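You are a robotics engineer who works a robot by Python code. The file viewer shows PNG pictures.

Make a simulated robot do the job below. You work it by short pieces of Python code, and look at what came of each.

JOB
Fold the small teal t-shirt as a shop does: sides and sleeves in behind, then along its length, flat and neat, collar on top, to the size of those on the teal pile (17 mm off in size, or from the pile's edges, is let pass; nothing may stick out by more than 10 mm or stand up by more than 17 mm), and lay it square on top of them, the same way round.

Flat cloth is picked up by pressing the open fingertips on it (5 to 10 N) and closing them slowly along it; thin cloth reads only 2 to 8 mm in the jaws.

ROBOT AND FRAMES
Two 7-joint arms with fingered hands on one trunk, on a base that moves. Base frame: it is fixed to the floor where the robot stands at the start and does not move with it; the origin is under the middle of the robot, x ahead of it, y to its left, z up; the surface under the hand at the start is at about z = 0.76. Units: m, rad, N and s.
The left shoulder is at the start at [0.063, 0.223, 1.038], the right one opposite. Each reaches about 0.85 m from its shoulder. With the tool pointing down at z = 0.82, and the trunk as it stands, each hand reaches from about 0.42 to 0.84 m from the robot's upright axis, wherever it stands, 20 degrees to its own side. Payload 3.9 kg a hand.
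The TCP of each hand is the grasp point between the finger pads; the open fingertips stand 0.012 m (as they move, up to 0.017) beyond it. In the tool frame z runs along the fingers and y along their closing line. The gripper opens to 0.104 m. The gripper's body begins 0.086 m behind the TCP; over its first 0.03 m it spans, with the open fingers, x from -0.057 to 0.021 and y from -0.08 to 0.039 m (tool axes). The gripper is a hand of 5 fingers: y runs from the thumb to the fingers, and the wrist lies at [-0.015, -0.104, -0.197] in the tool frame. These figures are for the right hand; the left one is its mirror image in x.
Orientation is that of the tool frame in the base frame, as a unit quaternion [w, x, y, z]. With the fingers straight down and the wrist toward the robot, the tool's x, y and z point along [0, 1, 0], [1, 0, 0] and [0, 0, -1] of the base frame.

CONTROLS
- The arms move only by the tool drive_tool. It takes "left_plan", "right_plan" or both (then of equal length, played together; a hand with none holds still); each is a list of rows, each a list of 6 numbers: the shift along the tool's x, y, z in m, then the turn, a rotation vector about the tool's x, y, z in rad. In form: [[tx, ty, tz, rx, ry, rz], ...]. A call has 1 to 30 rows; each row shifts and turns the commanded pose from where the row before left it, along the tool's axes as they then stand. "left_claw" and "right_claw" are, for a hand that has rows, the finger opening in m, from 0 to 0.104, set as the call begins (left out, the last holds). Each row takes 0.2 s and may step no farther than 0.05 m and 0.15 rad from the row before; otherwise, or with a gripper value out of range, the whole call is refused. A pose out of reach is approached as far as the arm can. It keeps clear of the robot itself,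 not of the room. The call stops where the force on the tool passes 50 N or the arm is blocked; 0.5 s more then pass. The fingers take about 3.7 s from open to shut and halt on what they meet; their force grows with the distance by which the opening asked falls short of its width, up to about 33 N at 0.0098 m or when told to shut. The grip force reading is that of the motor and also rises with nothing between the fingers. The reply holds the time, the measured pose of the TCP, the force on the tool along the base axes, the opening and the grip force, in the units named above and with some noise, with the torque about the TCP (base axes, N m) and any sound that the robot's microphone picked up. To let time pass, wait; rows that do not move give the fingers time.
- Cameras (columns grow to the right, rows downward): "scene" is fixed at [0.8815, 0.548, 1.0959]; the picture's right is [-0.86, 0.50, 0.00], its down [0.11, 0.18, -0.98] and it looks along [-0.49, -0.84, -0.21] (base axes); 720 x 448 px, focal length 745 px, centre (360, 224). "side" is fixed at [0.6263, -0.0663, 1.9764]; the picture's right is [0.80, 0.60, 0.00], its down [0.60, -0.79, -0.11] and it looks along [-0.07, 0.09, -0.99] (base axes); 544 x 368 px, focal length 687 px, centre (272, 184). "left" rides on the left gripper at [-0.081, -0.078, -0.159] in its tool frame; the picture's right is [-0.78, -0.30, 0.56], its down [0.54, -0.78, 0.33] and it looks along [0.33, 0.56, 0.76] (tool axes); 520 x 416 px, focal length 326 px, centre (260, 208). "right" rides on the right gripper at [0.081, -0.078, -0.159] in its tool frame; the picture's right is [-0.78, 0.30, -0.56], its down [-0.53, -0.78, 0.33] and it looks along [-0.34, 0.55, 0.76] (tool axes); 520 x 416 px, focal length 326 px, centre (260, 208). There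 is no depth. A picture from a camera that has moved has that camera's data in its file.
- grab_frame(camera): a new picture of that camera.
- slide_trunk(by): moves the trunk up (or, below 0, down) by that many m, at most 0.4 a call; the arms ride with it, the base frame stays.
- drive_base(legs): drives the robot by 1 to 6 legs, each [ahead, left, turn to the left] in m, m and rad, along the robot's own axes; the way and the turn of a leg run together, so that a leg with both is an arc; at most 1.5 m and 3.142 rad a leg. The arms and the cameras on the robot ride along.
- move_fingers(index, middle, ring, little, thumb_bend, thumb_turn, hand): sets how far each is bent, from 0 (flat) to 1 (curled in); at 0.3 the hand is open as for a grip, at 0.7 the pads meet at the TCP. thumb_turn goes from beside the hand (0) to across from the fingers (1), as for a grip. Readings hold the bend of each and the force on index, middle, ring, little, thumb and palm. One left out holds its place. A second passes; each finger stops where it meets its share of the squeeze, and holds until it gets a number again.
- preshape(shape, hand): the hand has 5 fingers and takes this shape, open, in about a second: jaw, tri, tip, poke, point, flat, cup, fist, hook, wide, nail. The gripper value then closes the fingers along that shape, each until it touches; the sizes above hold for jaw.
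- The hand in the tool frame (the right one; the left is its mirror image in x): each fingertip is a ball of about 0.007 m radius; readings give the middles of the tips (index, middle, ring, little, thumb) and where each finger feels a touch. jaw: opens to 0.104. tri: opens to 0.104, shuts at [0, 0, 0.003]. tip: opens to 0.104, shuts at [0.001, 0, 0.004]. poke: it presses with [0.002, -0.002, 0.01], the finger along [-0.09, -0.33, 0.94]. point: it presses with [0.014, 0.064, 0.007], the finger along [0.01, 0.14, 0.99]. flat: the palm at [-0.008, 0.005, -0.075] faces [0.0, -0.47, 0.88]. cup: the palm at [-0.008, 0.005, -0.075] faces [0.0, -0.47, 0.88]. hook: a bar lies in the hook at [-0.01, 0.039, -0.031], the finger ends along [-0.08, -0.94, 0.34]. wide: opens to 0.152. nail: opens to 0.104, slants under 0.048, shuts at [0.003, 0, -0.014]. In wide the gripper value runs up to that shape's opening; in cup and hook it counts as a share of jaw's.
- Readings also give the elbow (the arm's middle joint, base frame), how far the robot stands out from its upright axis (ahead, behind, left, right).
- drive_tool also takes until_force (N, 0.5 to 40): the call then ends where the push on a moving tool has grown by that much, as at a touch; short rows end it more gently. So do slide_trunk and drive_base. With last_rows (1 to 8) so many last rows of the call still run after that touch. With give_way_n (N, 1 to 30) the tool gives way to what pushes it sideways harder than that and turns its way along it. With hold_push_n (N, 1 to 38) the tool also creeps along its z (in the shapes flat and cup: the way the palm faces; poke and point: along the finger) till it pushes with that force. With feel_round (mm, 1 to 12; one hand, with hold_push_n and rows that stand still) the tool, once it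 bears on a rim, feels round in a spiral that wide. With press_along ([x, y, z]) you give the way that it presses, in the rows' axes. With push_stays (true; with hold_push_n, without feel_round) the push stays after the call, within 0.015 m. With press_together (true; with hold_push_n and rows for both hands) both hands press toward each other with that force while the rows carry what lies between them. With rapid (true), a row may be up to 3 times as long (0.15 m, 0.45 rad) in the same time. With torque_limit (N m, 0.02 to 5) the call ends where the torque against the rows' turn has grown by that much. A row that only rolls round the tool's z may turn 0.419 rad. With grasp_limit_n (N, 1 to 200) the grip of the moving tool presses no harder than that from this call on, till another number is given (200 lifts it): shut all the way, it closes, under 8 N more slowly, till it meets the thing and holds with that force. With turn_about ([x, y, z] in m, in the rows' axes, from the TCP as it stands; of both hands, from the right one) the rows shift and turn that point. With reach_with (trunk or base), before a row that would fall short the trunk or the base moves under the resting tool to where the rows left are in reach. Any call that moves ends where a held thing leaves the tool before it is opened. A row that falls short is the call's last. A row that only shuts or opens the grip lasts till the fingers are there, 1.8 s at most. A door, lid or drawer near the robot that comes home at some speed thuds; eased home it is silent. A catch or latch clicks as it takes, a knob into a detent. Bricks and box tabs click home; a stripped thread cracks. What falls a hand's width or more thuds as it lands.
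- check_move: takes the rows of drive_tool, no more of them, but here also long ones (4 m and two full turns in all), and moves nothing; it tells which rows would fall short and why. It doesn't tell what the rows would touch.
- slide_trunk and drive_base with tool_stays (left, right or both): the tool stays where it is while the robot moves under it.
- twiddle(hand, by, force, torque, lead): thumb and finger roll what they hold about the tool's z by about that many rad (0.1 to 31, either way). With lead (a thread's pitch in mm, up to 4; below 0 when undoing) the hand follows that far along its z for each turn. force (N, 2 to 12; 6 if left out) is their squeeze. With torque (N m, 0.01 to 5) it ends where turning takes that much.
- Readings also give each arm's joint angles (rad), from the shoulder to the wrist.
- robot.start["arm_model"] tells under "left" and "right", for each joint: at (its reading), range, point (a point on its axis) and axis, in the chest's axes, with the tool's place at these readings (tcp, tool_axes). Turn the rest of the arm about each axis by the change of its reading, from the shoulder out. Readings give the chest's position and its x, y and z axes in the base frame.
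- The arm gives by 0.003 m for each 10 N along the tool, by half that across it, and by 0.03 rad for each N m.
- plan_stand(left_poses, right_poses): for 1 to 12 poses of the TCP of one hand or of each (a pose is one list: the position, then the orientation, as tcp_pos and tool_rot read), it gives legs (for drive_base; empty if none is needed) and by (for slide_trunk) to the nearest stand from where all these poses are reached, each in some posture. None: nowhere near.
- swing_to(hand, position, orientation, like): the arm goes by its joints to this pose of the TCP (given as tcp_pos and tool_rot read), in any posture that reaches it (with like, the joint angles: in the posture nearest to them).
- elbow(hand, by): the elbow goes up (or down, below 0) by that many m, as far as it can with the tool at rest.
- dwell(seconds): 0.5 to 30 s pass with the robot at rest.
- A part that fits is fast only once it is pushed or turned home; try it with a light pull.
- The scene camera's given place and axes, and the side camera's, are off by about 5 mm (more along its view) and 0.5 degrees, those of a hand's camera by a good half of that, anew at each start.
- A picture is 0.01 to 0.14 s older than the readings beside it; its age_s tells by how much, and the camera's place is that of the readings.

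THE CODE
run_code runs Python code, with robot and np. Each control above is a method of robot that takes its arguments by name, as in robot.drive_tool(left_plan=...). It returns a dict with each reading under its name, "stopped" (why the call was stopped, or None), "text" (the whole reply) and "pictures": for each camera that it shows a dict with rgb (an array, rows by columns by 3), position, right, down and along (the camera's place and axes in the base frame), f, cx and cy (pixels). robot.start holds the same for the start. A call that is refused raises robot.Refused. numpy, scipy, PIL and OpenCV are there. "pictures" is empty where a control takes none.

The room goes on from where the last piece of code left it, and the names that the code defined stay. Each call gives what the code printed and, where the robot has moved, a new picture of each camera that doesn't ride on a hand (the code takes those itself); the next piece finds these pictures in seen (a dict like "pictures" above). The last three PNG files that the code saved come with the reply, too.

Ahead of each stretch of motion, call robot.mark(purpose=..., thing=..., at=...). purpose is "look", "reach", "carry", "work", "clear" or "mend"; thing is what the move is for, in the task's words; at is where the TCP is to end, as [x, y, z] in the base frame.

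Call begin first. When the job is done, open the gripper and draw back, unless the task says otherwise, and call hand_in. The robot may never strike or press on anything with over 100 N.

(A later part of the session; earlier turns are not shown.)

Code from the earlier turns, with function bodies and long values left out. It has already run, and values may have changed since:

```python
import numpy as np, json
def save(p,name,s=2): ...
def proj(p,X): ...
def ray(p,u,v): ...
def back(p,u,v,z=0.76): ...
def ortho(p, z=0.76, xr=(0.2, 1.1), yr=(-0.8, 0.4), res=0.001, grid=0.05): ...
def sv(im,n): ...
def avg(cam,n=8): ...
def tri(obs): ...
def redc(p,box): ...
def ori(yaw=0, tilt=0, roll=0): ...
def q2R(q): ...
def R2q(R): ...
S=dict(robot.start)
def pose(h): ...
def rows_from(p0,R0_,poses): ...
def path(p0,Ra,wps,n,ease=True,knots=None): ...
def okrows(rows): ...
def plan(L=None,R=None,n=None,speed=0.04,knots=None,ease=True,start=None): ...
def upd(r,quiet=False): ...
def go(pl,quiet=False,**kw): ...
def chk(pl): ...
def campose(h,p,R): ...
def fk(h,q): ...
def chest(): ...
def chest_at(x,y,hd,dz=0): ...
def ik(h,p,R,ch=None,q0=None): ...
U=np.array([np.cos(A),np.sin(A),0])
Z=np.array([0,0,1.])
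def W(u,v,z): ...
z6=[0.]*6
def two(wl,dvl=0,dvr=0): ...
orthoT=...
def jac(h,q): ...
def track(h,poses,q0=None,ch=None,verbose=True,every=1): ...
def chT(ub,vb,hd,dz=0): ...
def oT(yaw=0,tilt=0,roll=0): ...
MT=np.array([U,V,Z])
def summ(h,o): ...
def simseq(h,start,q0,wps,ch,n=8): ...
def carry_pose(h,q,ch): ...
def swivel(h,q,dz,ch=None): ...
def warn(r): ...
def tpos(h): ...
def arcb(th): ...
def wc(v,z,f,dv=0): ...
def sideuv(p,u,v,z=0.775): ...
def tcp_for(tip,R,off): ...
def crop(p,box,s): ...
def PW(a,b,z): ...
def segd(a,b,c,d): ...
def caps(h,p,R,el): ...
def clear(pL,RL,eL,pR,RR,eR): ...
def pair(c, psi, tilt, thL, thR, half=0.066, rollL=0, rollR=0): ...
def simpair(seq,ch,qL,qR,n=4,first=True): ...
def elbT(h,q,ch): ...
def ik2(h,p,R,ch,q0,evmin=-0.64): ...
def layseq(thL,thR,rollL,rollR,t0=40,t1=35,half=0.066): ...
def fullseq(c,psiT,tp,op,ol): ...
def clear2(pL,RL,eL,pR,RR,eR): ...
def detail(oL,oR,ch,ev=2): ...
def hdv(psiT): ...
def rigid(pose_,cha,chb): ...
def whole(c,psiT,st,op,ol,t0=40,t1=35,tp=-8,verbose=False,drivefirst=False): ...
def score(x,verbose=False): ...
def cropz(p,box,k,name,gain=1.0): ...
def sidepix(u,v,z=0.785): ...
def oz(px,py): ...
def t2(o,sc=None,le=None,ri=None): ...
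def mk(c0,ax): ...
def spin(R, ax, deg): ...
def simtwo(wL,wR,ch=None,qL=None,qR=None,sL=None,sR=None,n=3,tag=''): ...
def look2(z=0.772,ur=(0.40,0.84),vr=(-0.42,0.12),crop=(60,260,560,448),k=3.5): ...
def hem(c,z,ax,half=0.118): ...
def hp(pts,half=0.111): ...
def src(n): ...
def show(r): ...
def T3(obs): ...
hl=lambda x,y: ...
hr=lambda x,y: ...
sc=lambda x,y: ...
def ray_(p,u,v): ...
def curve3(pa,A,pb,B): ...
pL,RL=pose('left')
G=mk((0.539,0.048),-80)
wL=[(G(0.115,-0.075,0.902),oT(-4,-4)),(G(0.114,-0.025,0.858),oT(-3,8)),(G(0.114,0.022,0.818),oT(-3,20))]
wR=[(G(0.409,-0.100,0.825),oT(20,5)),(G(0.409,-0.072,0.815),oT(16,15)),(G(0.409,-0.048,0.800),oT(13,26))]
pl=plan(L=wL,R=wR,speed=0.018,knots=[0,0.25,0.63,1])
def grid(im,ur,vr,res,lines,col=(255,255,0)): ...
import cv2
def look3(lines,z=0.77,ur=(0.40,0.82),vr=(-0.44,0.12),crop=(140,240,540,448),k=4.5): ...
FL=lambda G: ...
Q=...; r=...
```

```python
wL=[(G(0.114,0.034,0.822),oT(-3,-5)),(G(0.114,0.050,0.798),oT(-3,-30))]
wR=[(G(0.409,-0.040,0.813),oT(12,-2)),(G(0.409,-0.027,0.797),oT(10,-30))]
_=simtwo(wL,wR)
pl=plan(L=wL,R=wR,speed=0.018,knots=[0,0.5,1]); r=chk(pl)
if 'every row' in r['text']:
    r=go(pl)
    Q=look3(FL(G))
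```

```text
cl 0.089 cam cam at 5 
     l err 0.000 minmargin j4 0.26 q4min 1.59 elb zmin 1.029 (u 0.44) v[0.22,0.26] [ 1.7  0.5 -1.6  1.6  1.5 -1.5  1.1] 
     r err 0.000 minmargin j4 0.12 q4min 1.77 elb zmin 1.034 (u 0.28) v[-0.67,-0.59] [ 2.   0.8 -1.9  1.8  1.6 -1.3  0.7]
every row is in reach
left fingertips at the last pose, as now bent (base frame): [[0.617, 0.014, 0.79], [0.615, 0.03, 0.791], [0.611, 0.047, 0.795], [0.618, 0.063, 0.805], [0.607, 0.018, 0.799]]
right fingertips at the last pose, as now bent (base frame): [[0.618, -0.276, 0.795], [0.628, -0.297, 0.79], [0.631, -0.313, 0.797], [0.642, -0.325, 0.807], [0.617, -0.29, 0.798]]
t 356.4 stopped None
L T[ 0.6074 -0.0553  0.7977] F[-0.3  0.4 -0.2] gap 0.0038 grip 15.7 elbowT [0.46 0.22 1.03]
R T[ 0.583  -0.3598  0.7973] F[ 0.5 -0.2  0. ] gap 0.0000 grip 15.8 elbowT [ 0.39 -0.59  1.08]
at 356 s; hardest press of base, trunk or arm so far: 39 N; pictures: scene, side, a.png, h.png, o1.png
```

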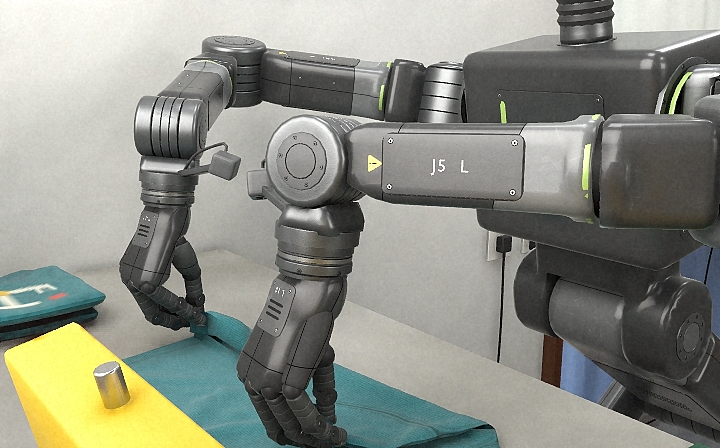

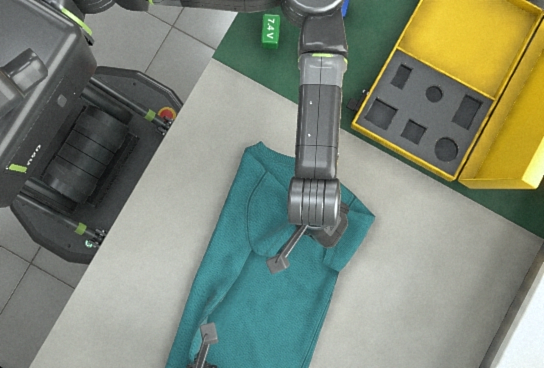

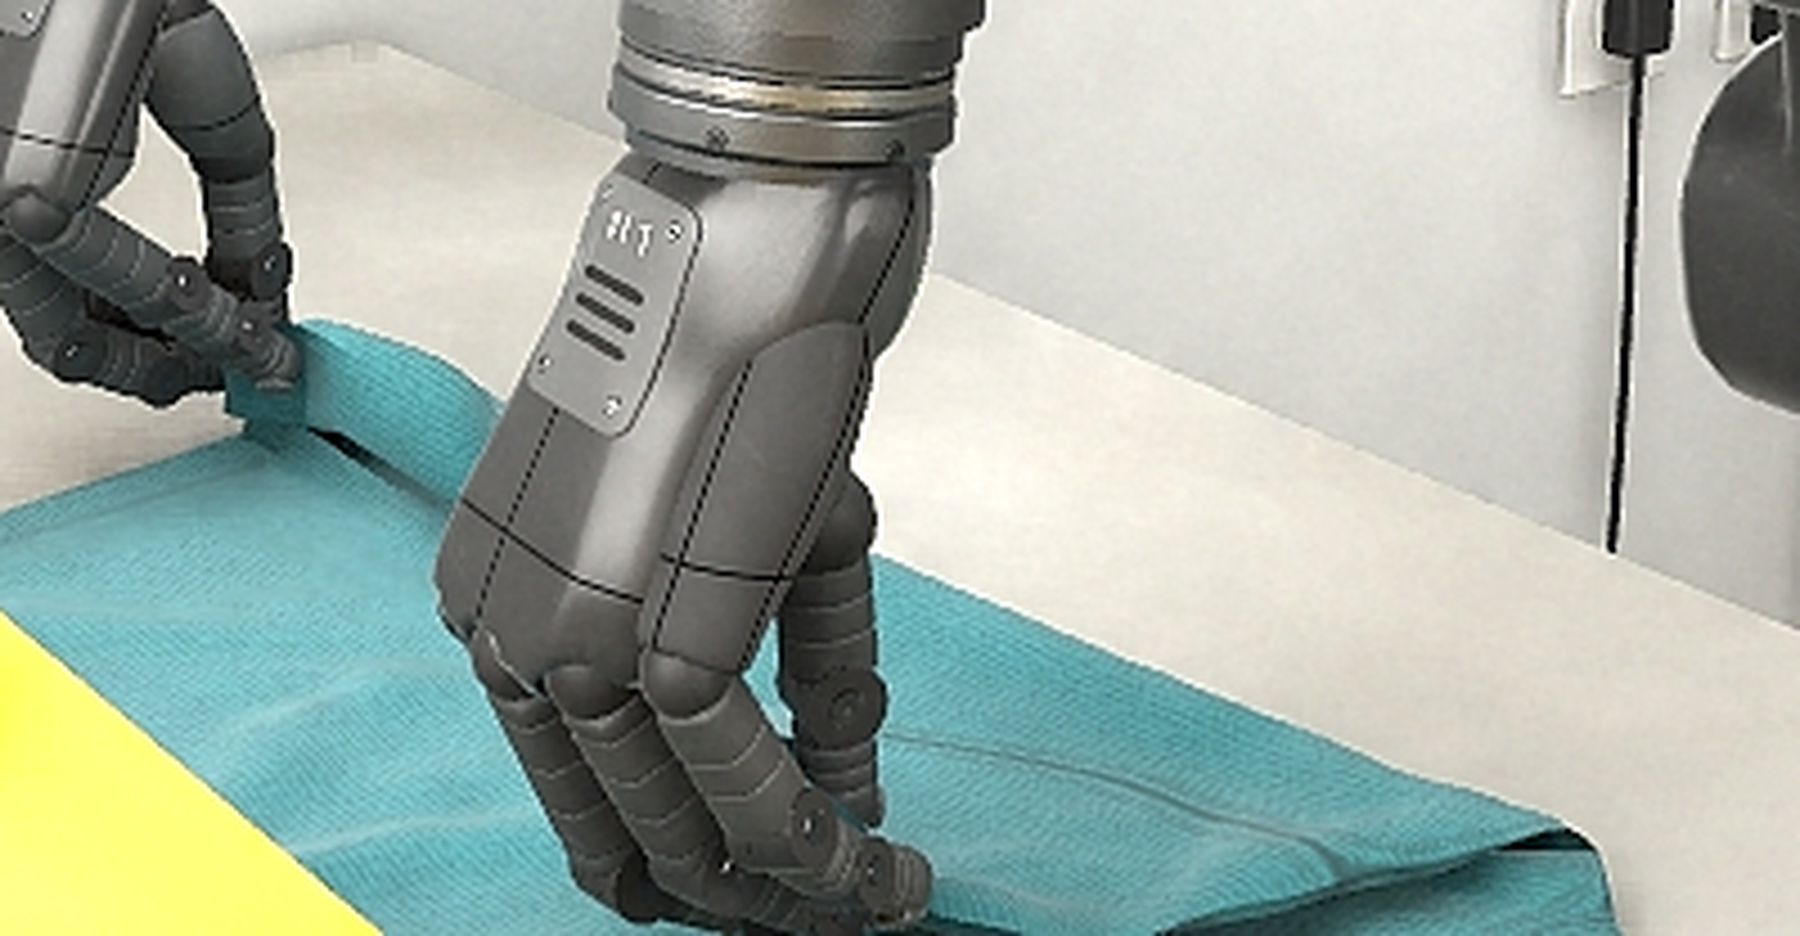

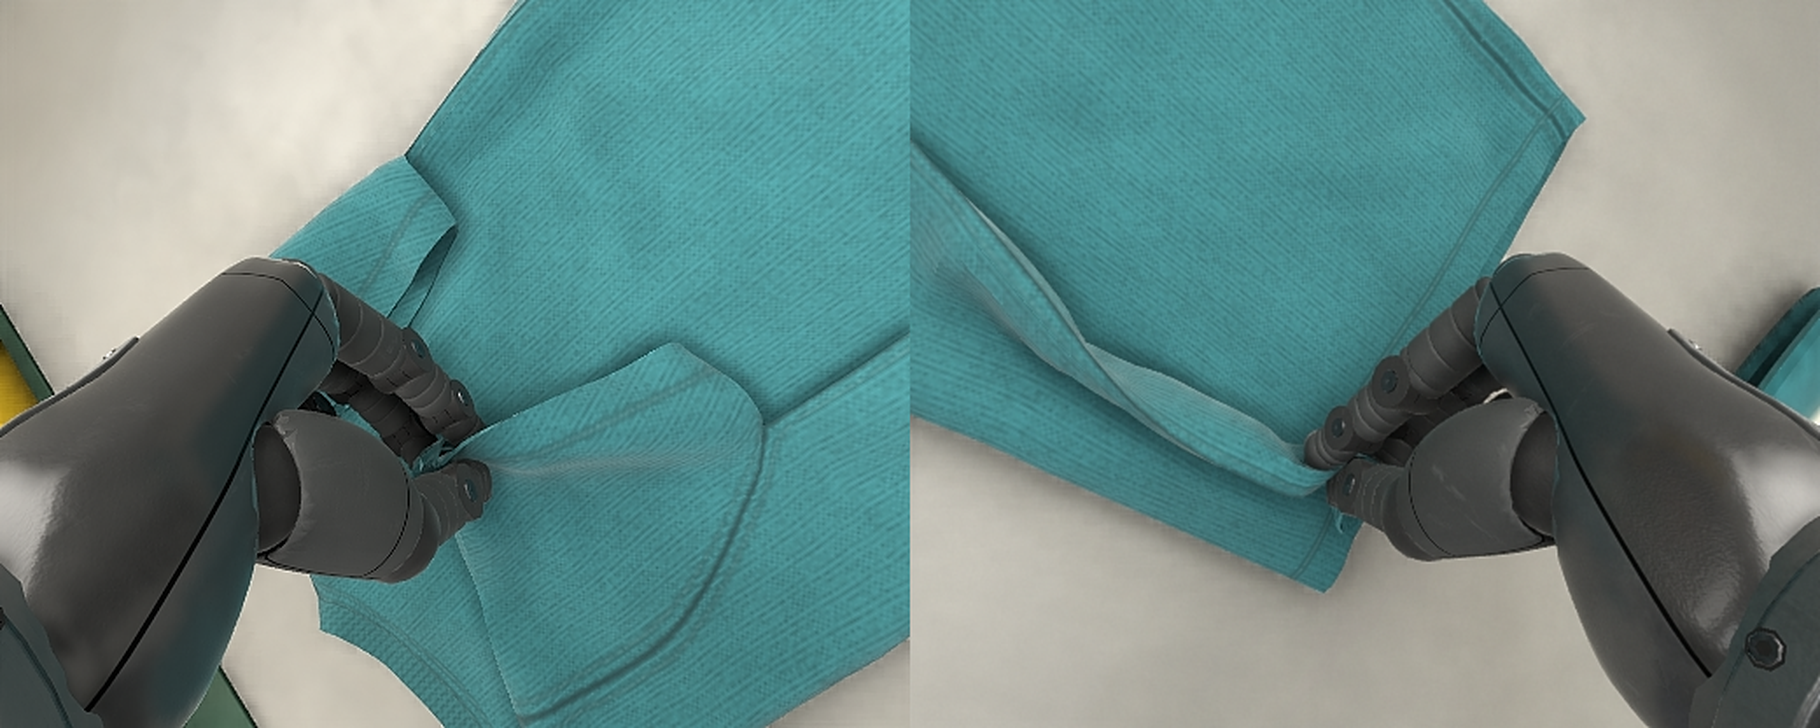

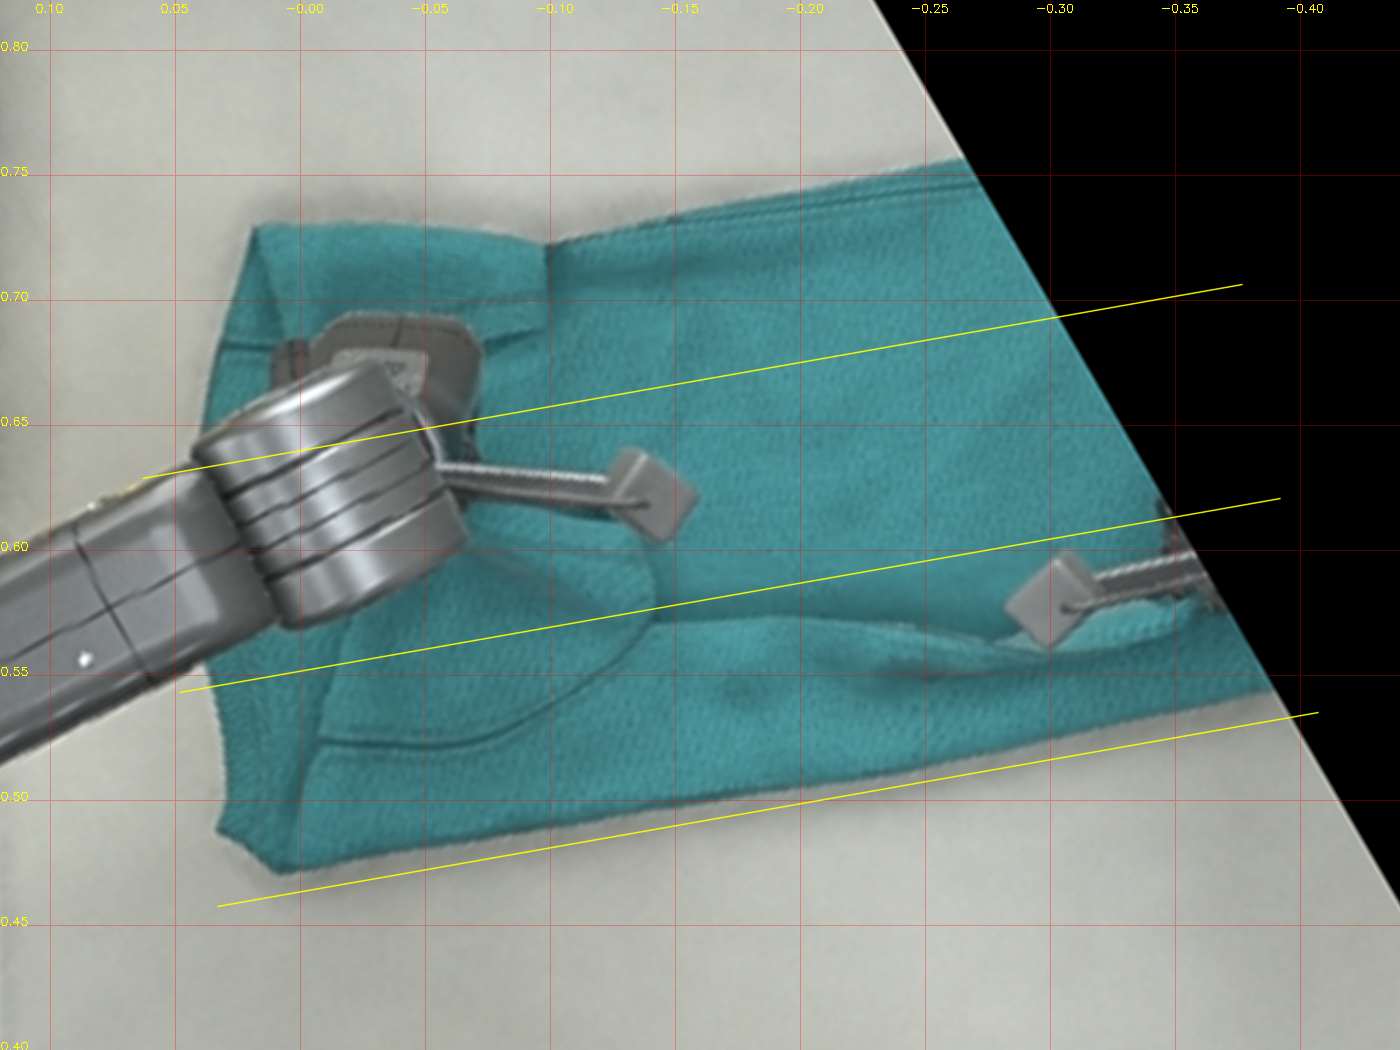

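```python
wL=[(G(0.114,0.052,0.792),oT(-3,-28))]; wR=[(G(0.410,-0.014,0.789),oT(10,-27))]
r=go(plan(L=wL,R=wR,n=4))
robot.mark(purpose='clear',thing='teal t-shirt, near side fold',at=list(map(float,G(0.41,0.02,0.80))))
r=go(plan(L=[(G(0.114,0.055,0.794),oT(-3,-22))],R=[(G(0.410,-0.010,0.790),oT(10,-20))],n=5),left_claw=0.024,right_claw=0.026)
print(S['left_fingertips'],S['right_fingertips'])
Q=look3(FL(G))
```

```text
t 357.6 stopped None
L T[ 0.6107 -0.055   0.7921] F[-0.3  0.4  0. ] gap 0.0038 grip 16.1 elbowT [0.46 0.22 1.03]
R T[ 0.5974 -0.3585  0.7892] F[ 0.4 -0.7  0.3] gap 0.0000 grip 15.7 elbowT [ 0.4  -0.59  1.08]
t 359.1 stopped None
L T[ 0.6127 -0.0545  0.7937] F[-0.2  0.3 -0.4] gap 0.0245 grip 0.1 elbowT [0.46 0.23 1.03]
R T[ 0.5999 -0.357   0.7894] F[ 0.1 -0.6  0.4] gap 0.0266 grip 0.1 elbowT [ 0.38 -0.61  1.07]
[[-0.0063, 0.0196, 0.0039], [0.0113, 0.0197, 0.0037], [0.0284, 0.019, -0.0002], [0.042, 0.0227, -0.0116], [0.0006, -0.0208, 0.0026]] [[0.0059, 0.0197, 0.0046], [-0.0119, 0.0203, 0.0035], [-0.0267, 0.0195, -0.0001], [-0.0429, 0.0225, -0.012], [0.0013, -0.0211, 0.0036]]
at 359 s; hardest press of base, trunk or arm so far: 39 N; pictures: scene, side, a.png, h.png, o1.png
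```

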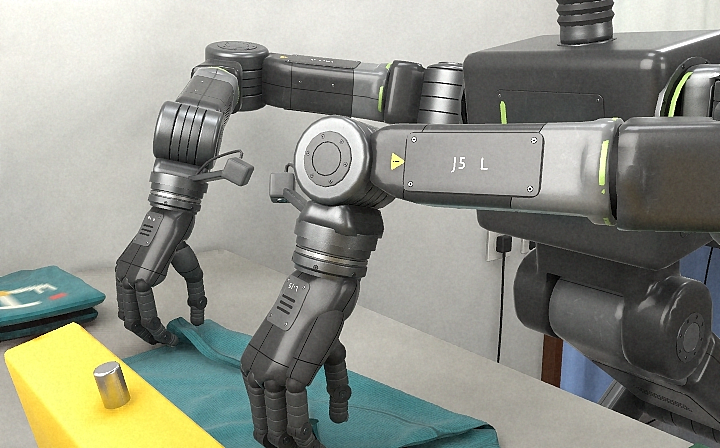

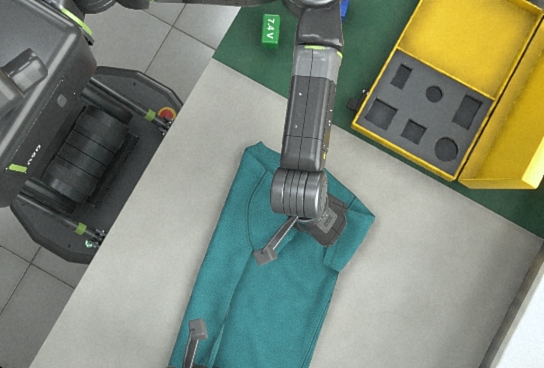

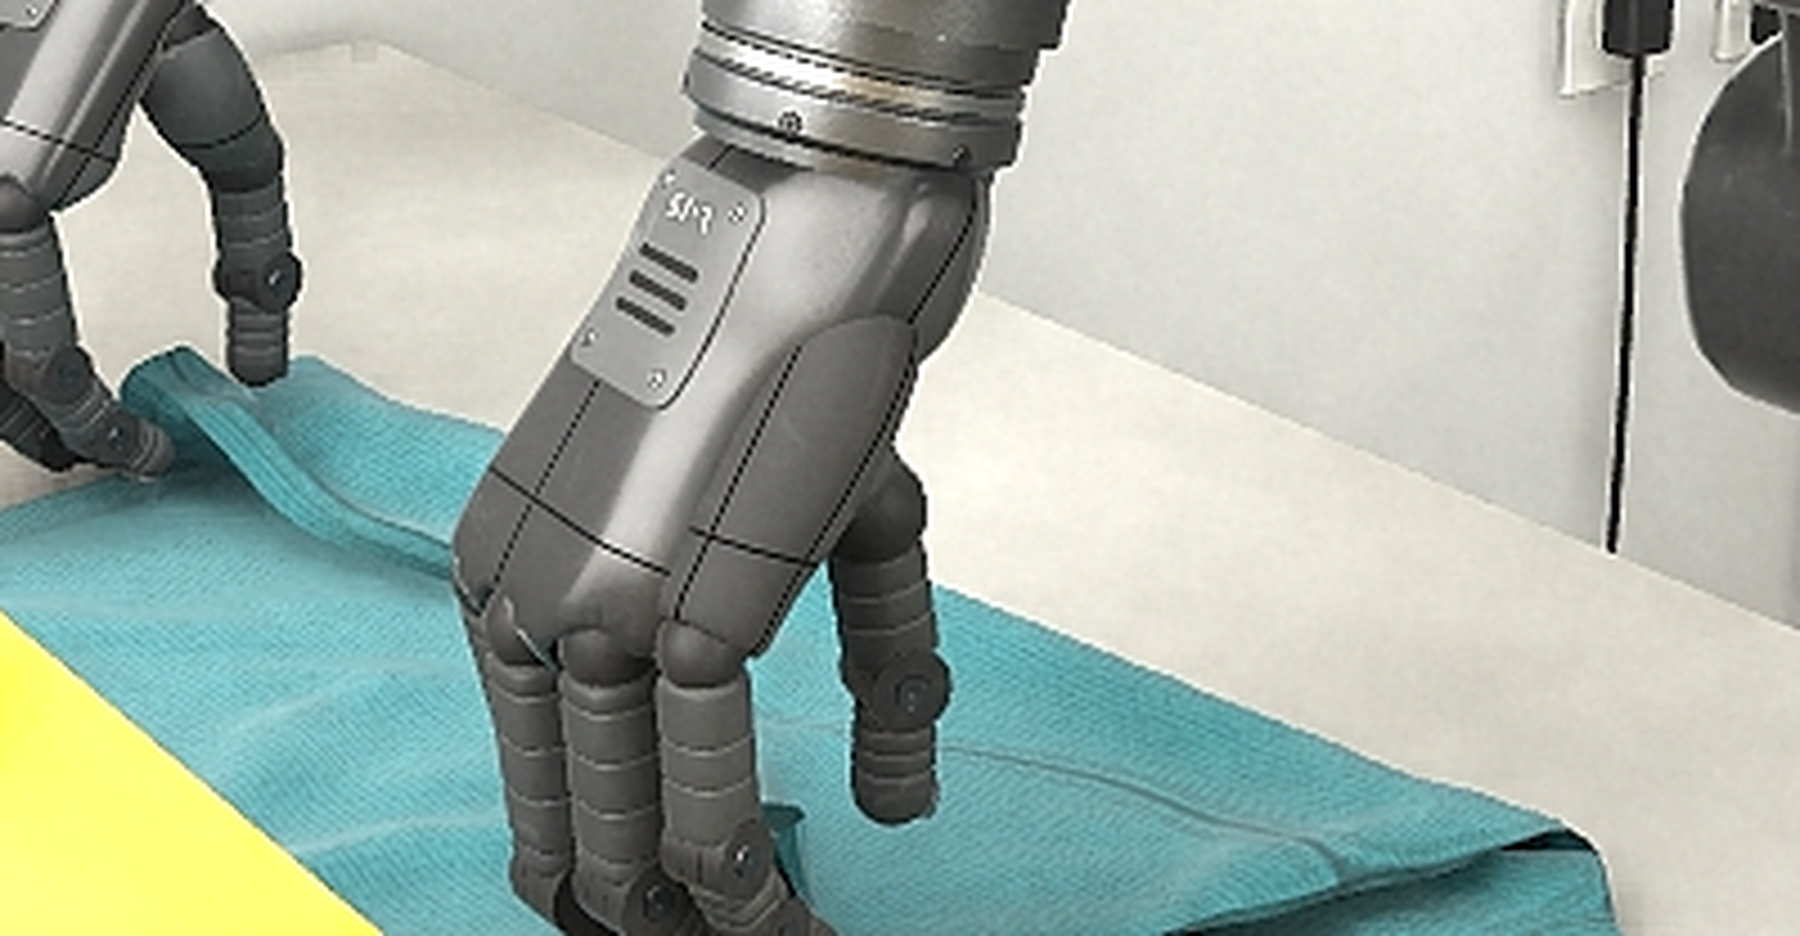

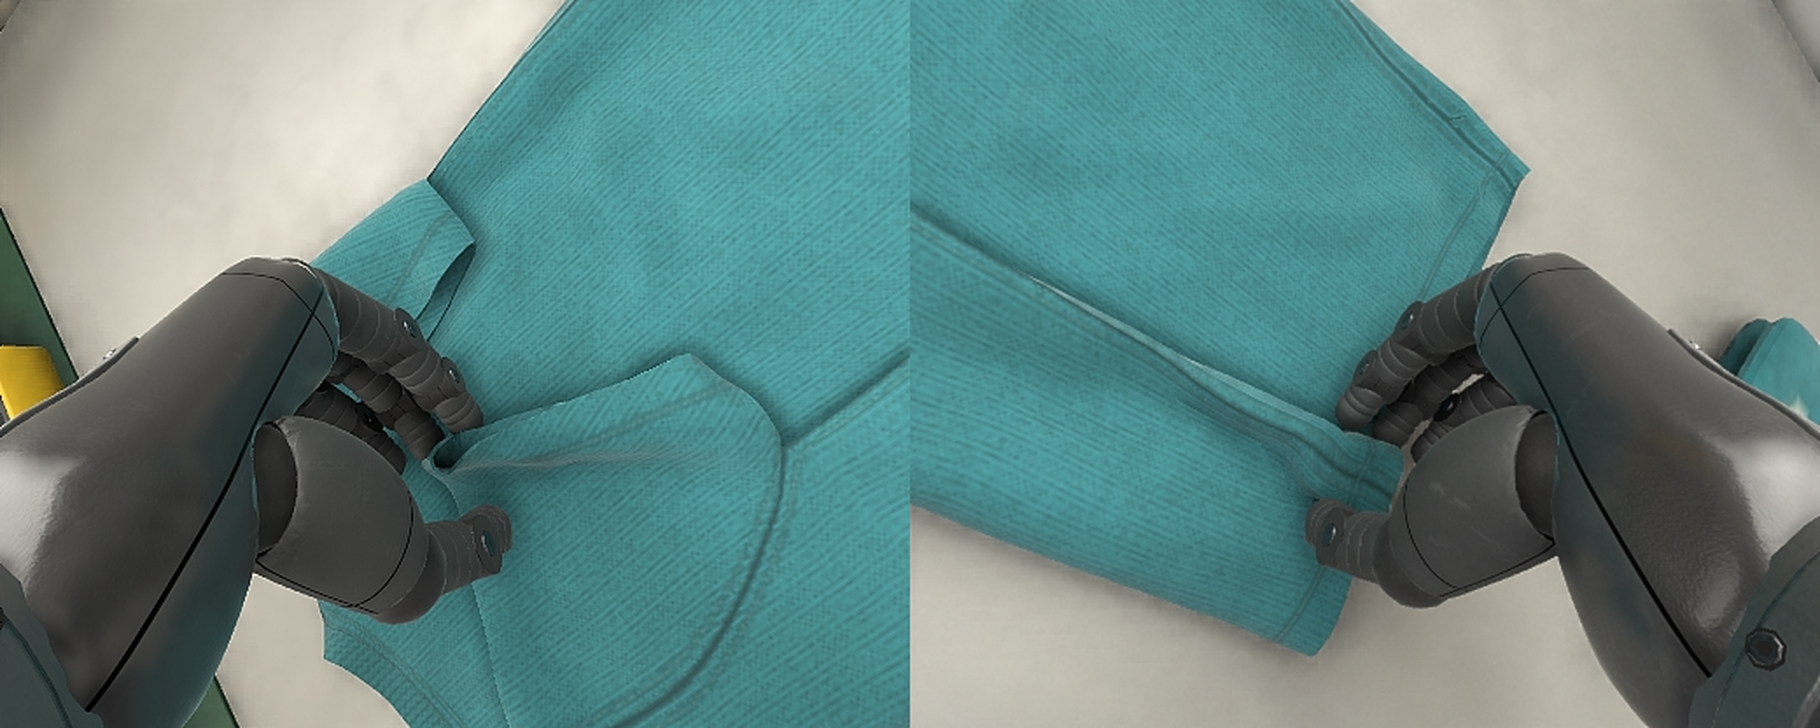

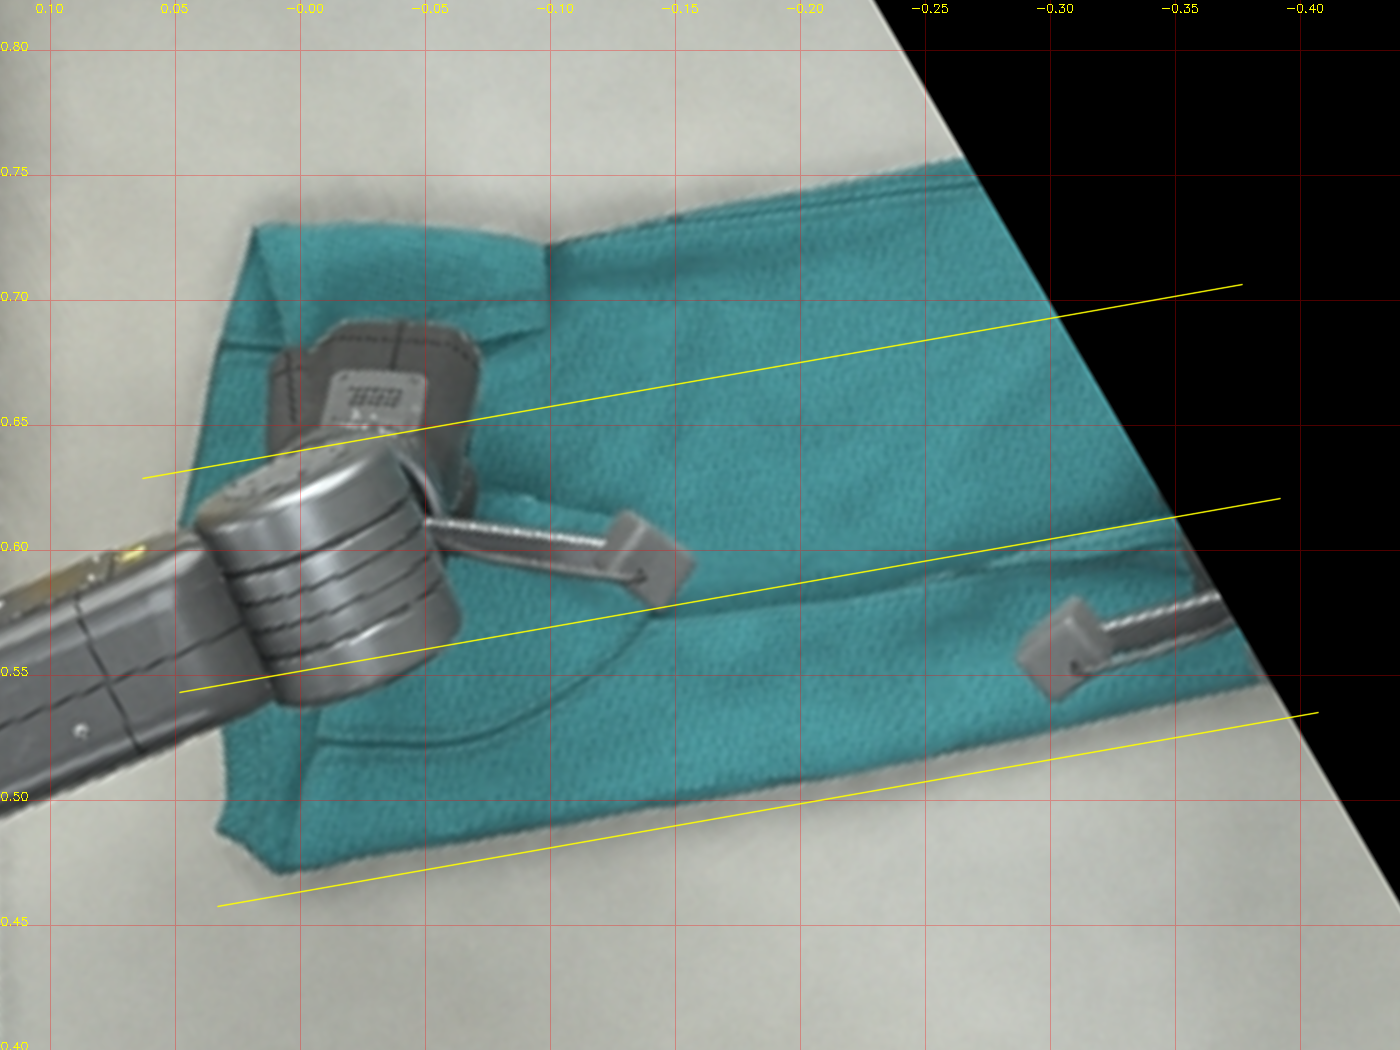

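```python
oL=np.array(S['left_fingertips'][4]); oR=np.array(S['right_fingertips'][4])
def tw(p,R,o): return (tcp_for(p,R,o),R)
wL=[tw(W(0.594,-0.053,0.781),oT(-3,5),oL),tw(W(0.606,-0.052,0.7765),oT(-3,16),oL),tw(W(0.624,-0.050,0.7745),oT(-3,22),oL)]
wR=[tw(W(0.580,-0.367,0.782),oT(10,2),oR),tw(W(0.592,-0.368,0.777),oT(10,12),oR),tw(W(0.606,-0.367,0.7745),oT(10,16),oR)]
wL2=[(W(0.648,-0.048,0.81),oT(-3,16)),(W(0.672,-0.03,0.845),oT(0,4))]
wR2=[(W(0.635,-0.36,0.805),oT(10,12)),(W(0.755,-0.326,0.825),oT(12,0))]
_=simtwo(wL+wL2,wR+wR2)
pl=plan(L=wL,R=wR,speed=0.015,knots=[0,0.42,0.72,1]); r=chk(pl); print(len(pl['left_plan']))
if 'every row' in r['text']:
    robot.mark(purpose='work',thing='teal t-shirt: smooth the near flap corners',at=list(map(float,wR[-1][0])))
    r=go(pl)
    robot.mark(purpose='reach',thing='far sleeve and hem corner of the teal t-shirt',at=list(map(float,W(0.755,-0.326,0.775))))
    pl=plan(L=wL2,R=wR2,speed=0.03,knots=[0,0.3,1]); r=go(pl,right_claw=0.034)
    Q=look3(FL(G))
```

```text
cl 0.100 cam cam at 0 
     l err 0.000 minmargin j4 0.38 q4min 1.86 elb zmin 0.997 (u 0.43) v[0.25,0.27] [ 1.8  0.7 -1.7  1.9  0.9 -1.3  1.4] 
     r err 0.000 minmargin j4 0.31 q4min 1.48 elb zmin 1.032 (u 0.32) v[-0.65,-0.55] [ 1.9  0.7 -1.9  1.5  1.3 -0.8  0.8]
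every row is in reach
left fingertips at the last pose, as now bent (base frame): [[0.663, 0.022, 0.789], [0.662, 0.039, 0.789], [0.659, 0.056, 0.792], [0.657, 0.07, 0.804], [0.627, 0.026, 0.775]]
right fingertips at the last pose, as now bent (base frame): [[0.683, -0.275, 0.786], [0.688, -0.291, 0.786], [0.691, -0.307, 0.79], [0.695, -0.322, 0.802], [0.646, -0.291, 0.775]]
10
t 361.5 stopped None
L T[ 0.6423 -0.051   0.7846] F[-0.6  0.2  0.2] gap 0.0245 grip 0.0 elbowT [0.43 0.27 1.  ]
R T[ 0.6255 -0.3654  0.784 ] F[-0.2  0.6  1.1] gap 0.0266 grip 0.0 elbowT [ 0.32 -0.65  1.03]
t 364.4 stopped None
L T[ 0.6724 -0.0298  0.8449] F[-0.2  0.4 -0.1] gap 0.0245 grip 0.1 elbowT [0.44 0.27 1.06]
R T[ 0.7556 -0.3263  0.8245] F[0.3 0.  0.7] gap 0.0333 grip 0.1 elbowT [ 0.43 -0.56  1.08]
at 364 s; hardest press of base, trunk or arm so far: 39 N; pictures: scene, side, a.png, h.png, o1.png
```

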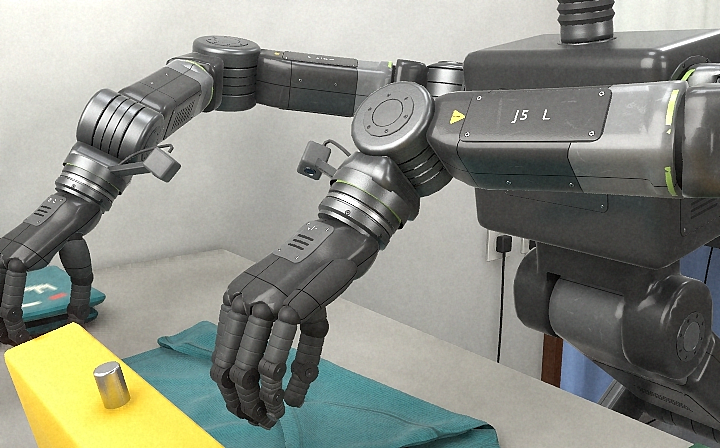

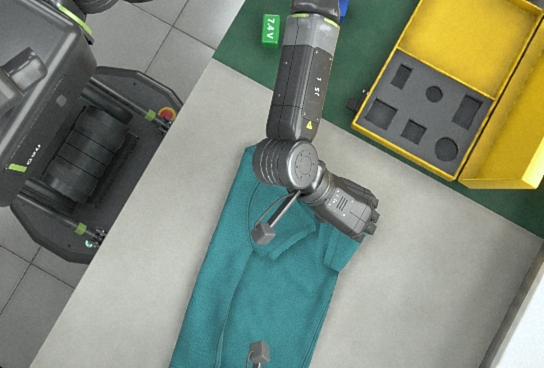

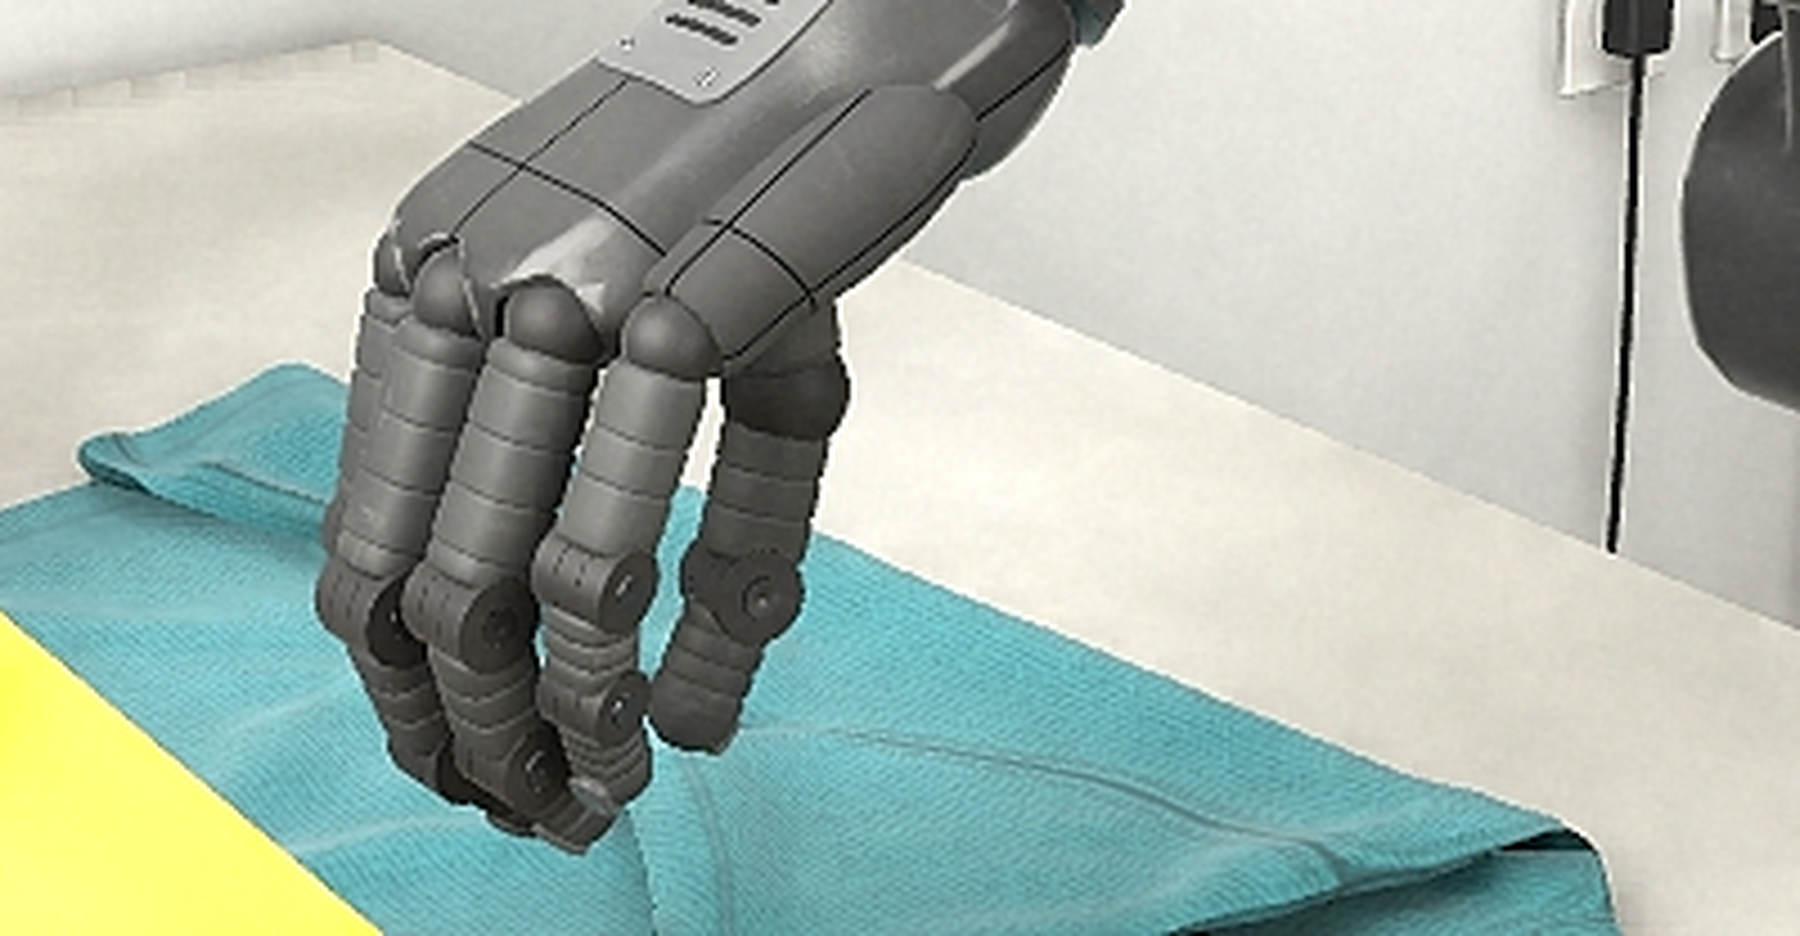

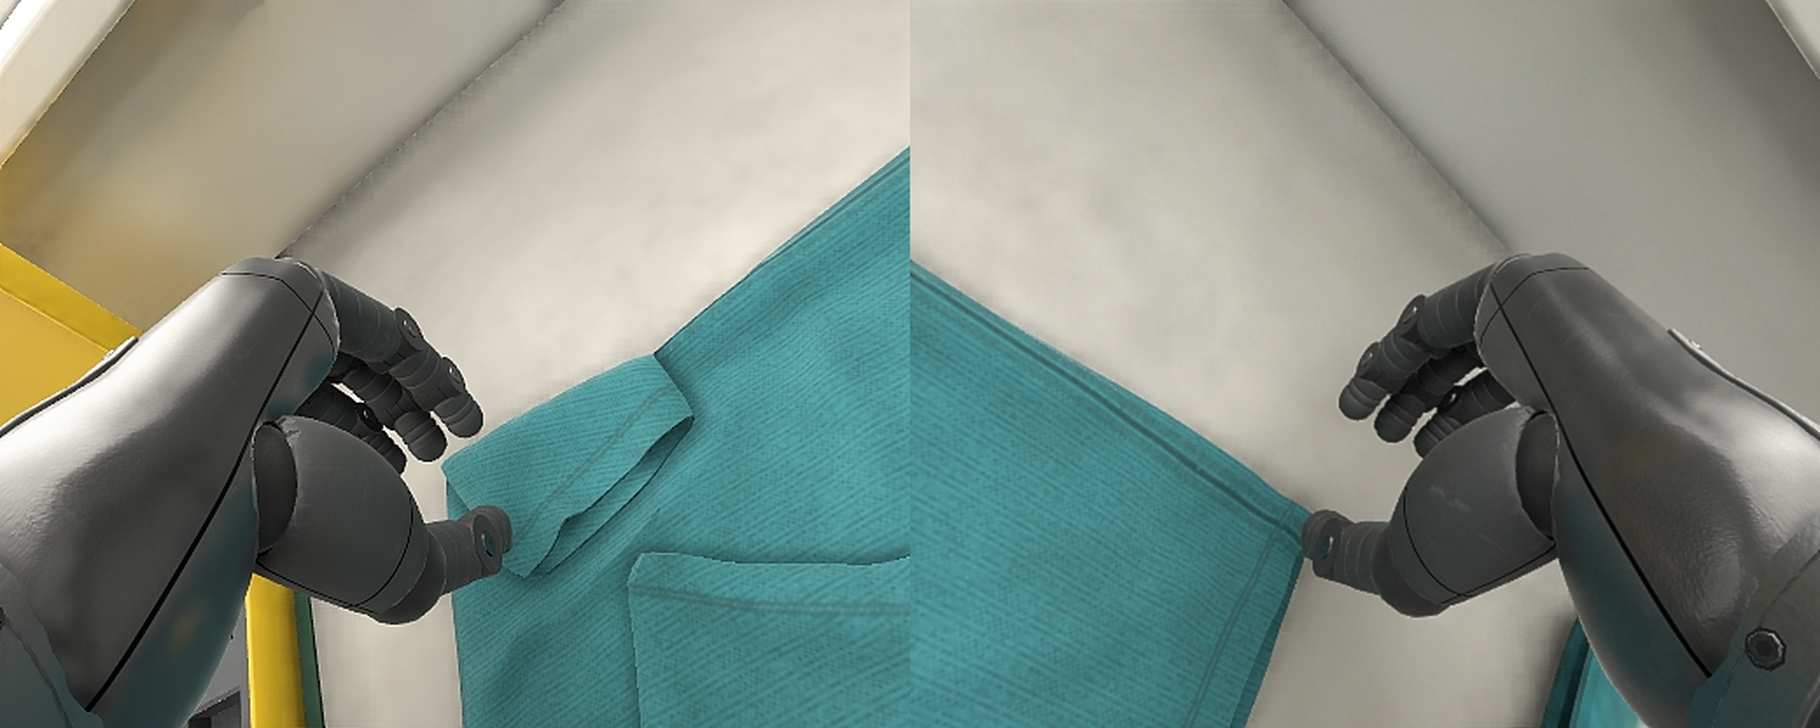

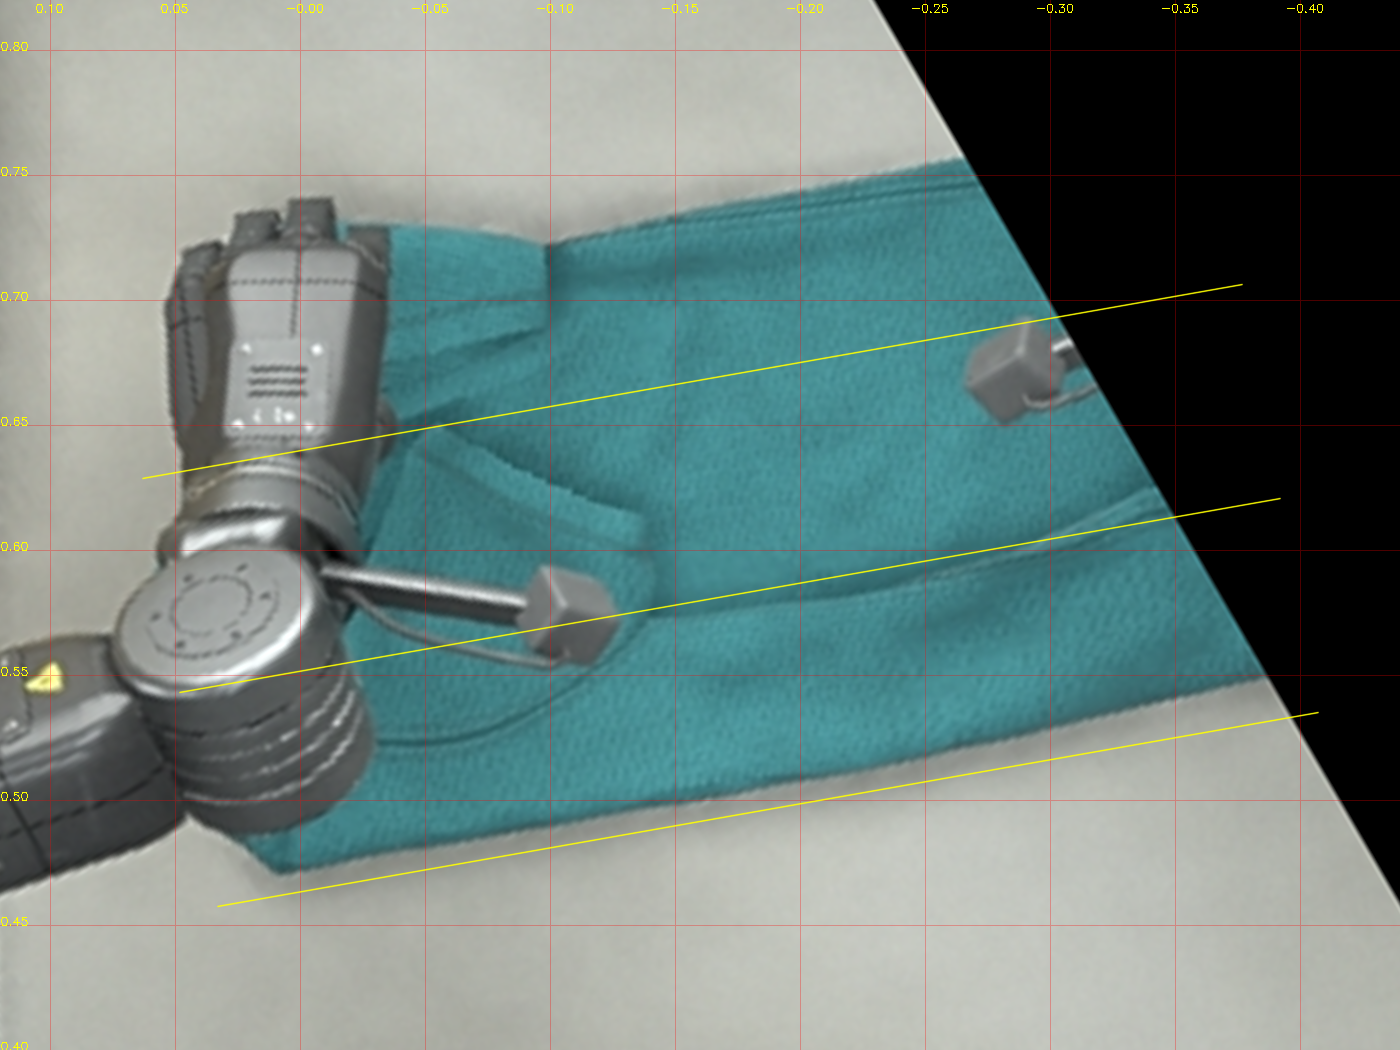

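```python
def sidepx(u,v,z=0.77): return (Q['side'],)+tuple(proj(Q['side'],W(u-0.004,v,z)))
T3([hl(525,577),sidepx(0.660,-0.007)])
T3([hl(693,418),sidepx(0.700,-0.099)])
T3([hl(443,467),sidepx(0.730,0.018)])
T3([hl(638,553),sidepx(0.644,-0.043)])
for o in (hr(1306,510),hr(1200,437),hr(1248,727),hr(1000,313)): print(np.round(MT@back(*o,0.765),3))
cropz(Q['left'],(230,180,430,380),6,'b.png',1.3)
sv(orthoT(Q['left'],z=0.772,ur=(0.58,0.78),vr=(-0.14,0.06),res=0.0002,grid=0.02),'c.png')
```

```text
[ 0.6553 -0.0065  0.7715] [array([ 0.4, -1.2]), array([-0.2, -0.5])]
[ 0.6987 -0.0965  0.7306] [array([ 1.1, -0.6]), array([ 0.3, -0.5])]
[0.7254 0.0197 0.7667] [array([ 0.8, -1.5]), array([-0.1, -0.9])]
[ 0.6435 -0.047   0.761 ] [array([-4.1,  7.3]), array([0.3, 3.3])]
[ 0.76  -0.34   0.765]
[ 0.754 -0.286  0.765]
[ 0.685 -0.365  0.765]
[ 0.74  -0.205  0.765]
at 364 s; hardest press of base, trunk or arm so far: 39 N; pictures: b.png, c.png
```

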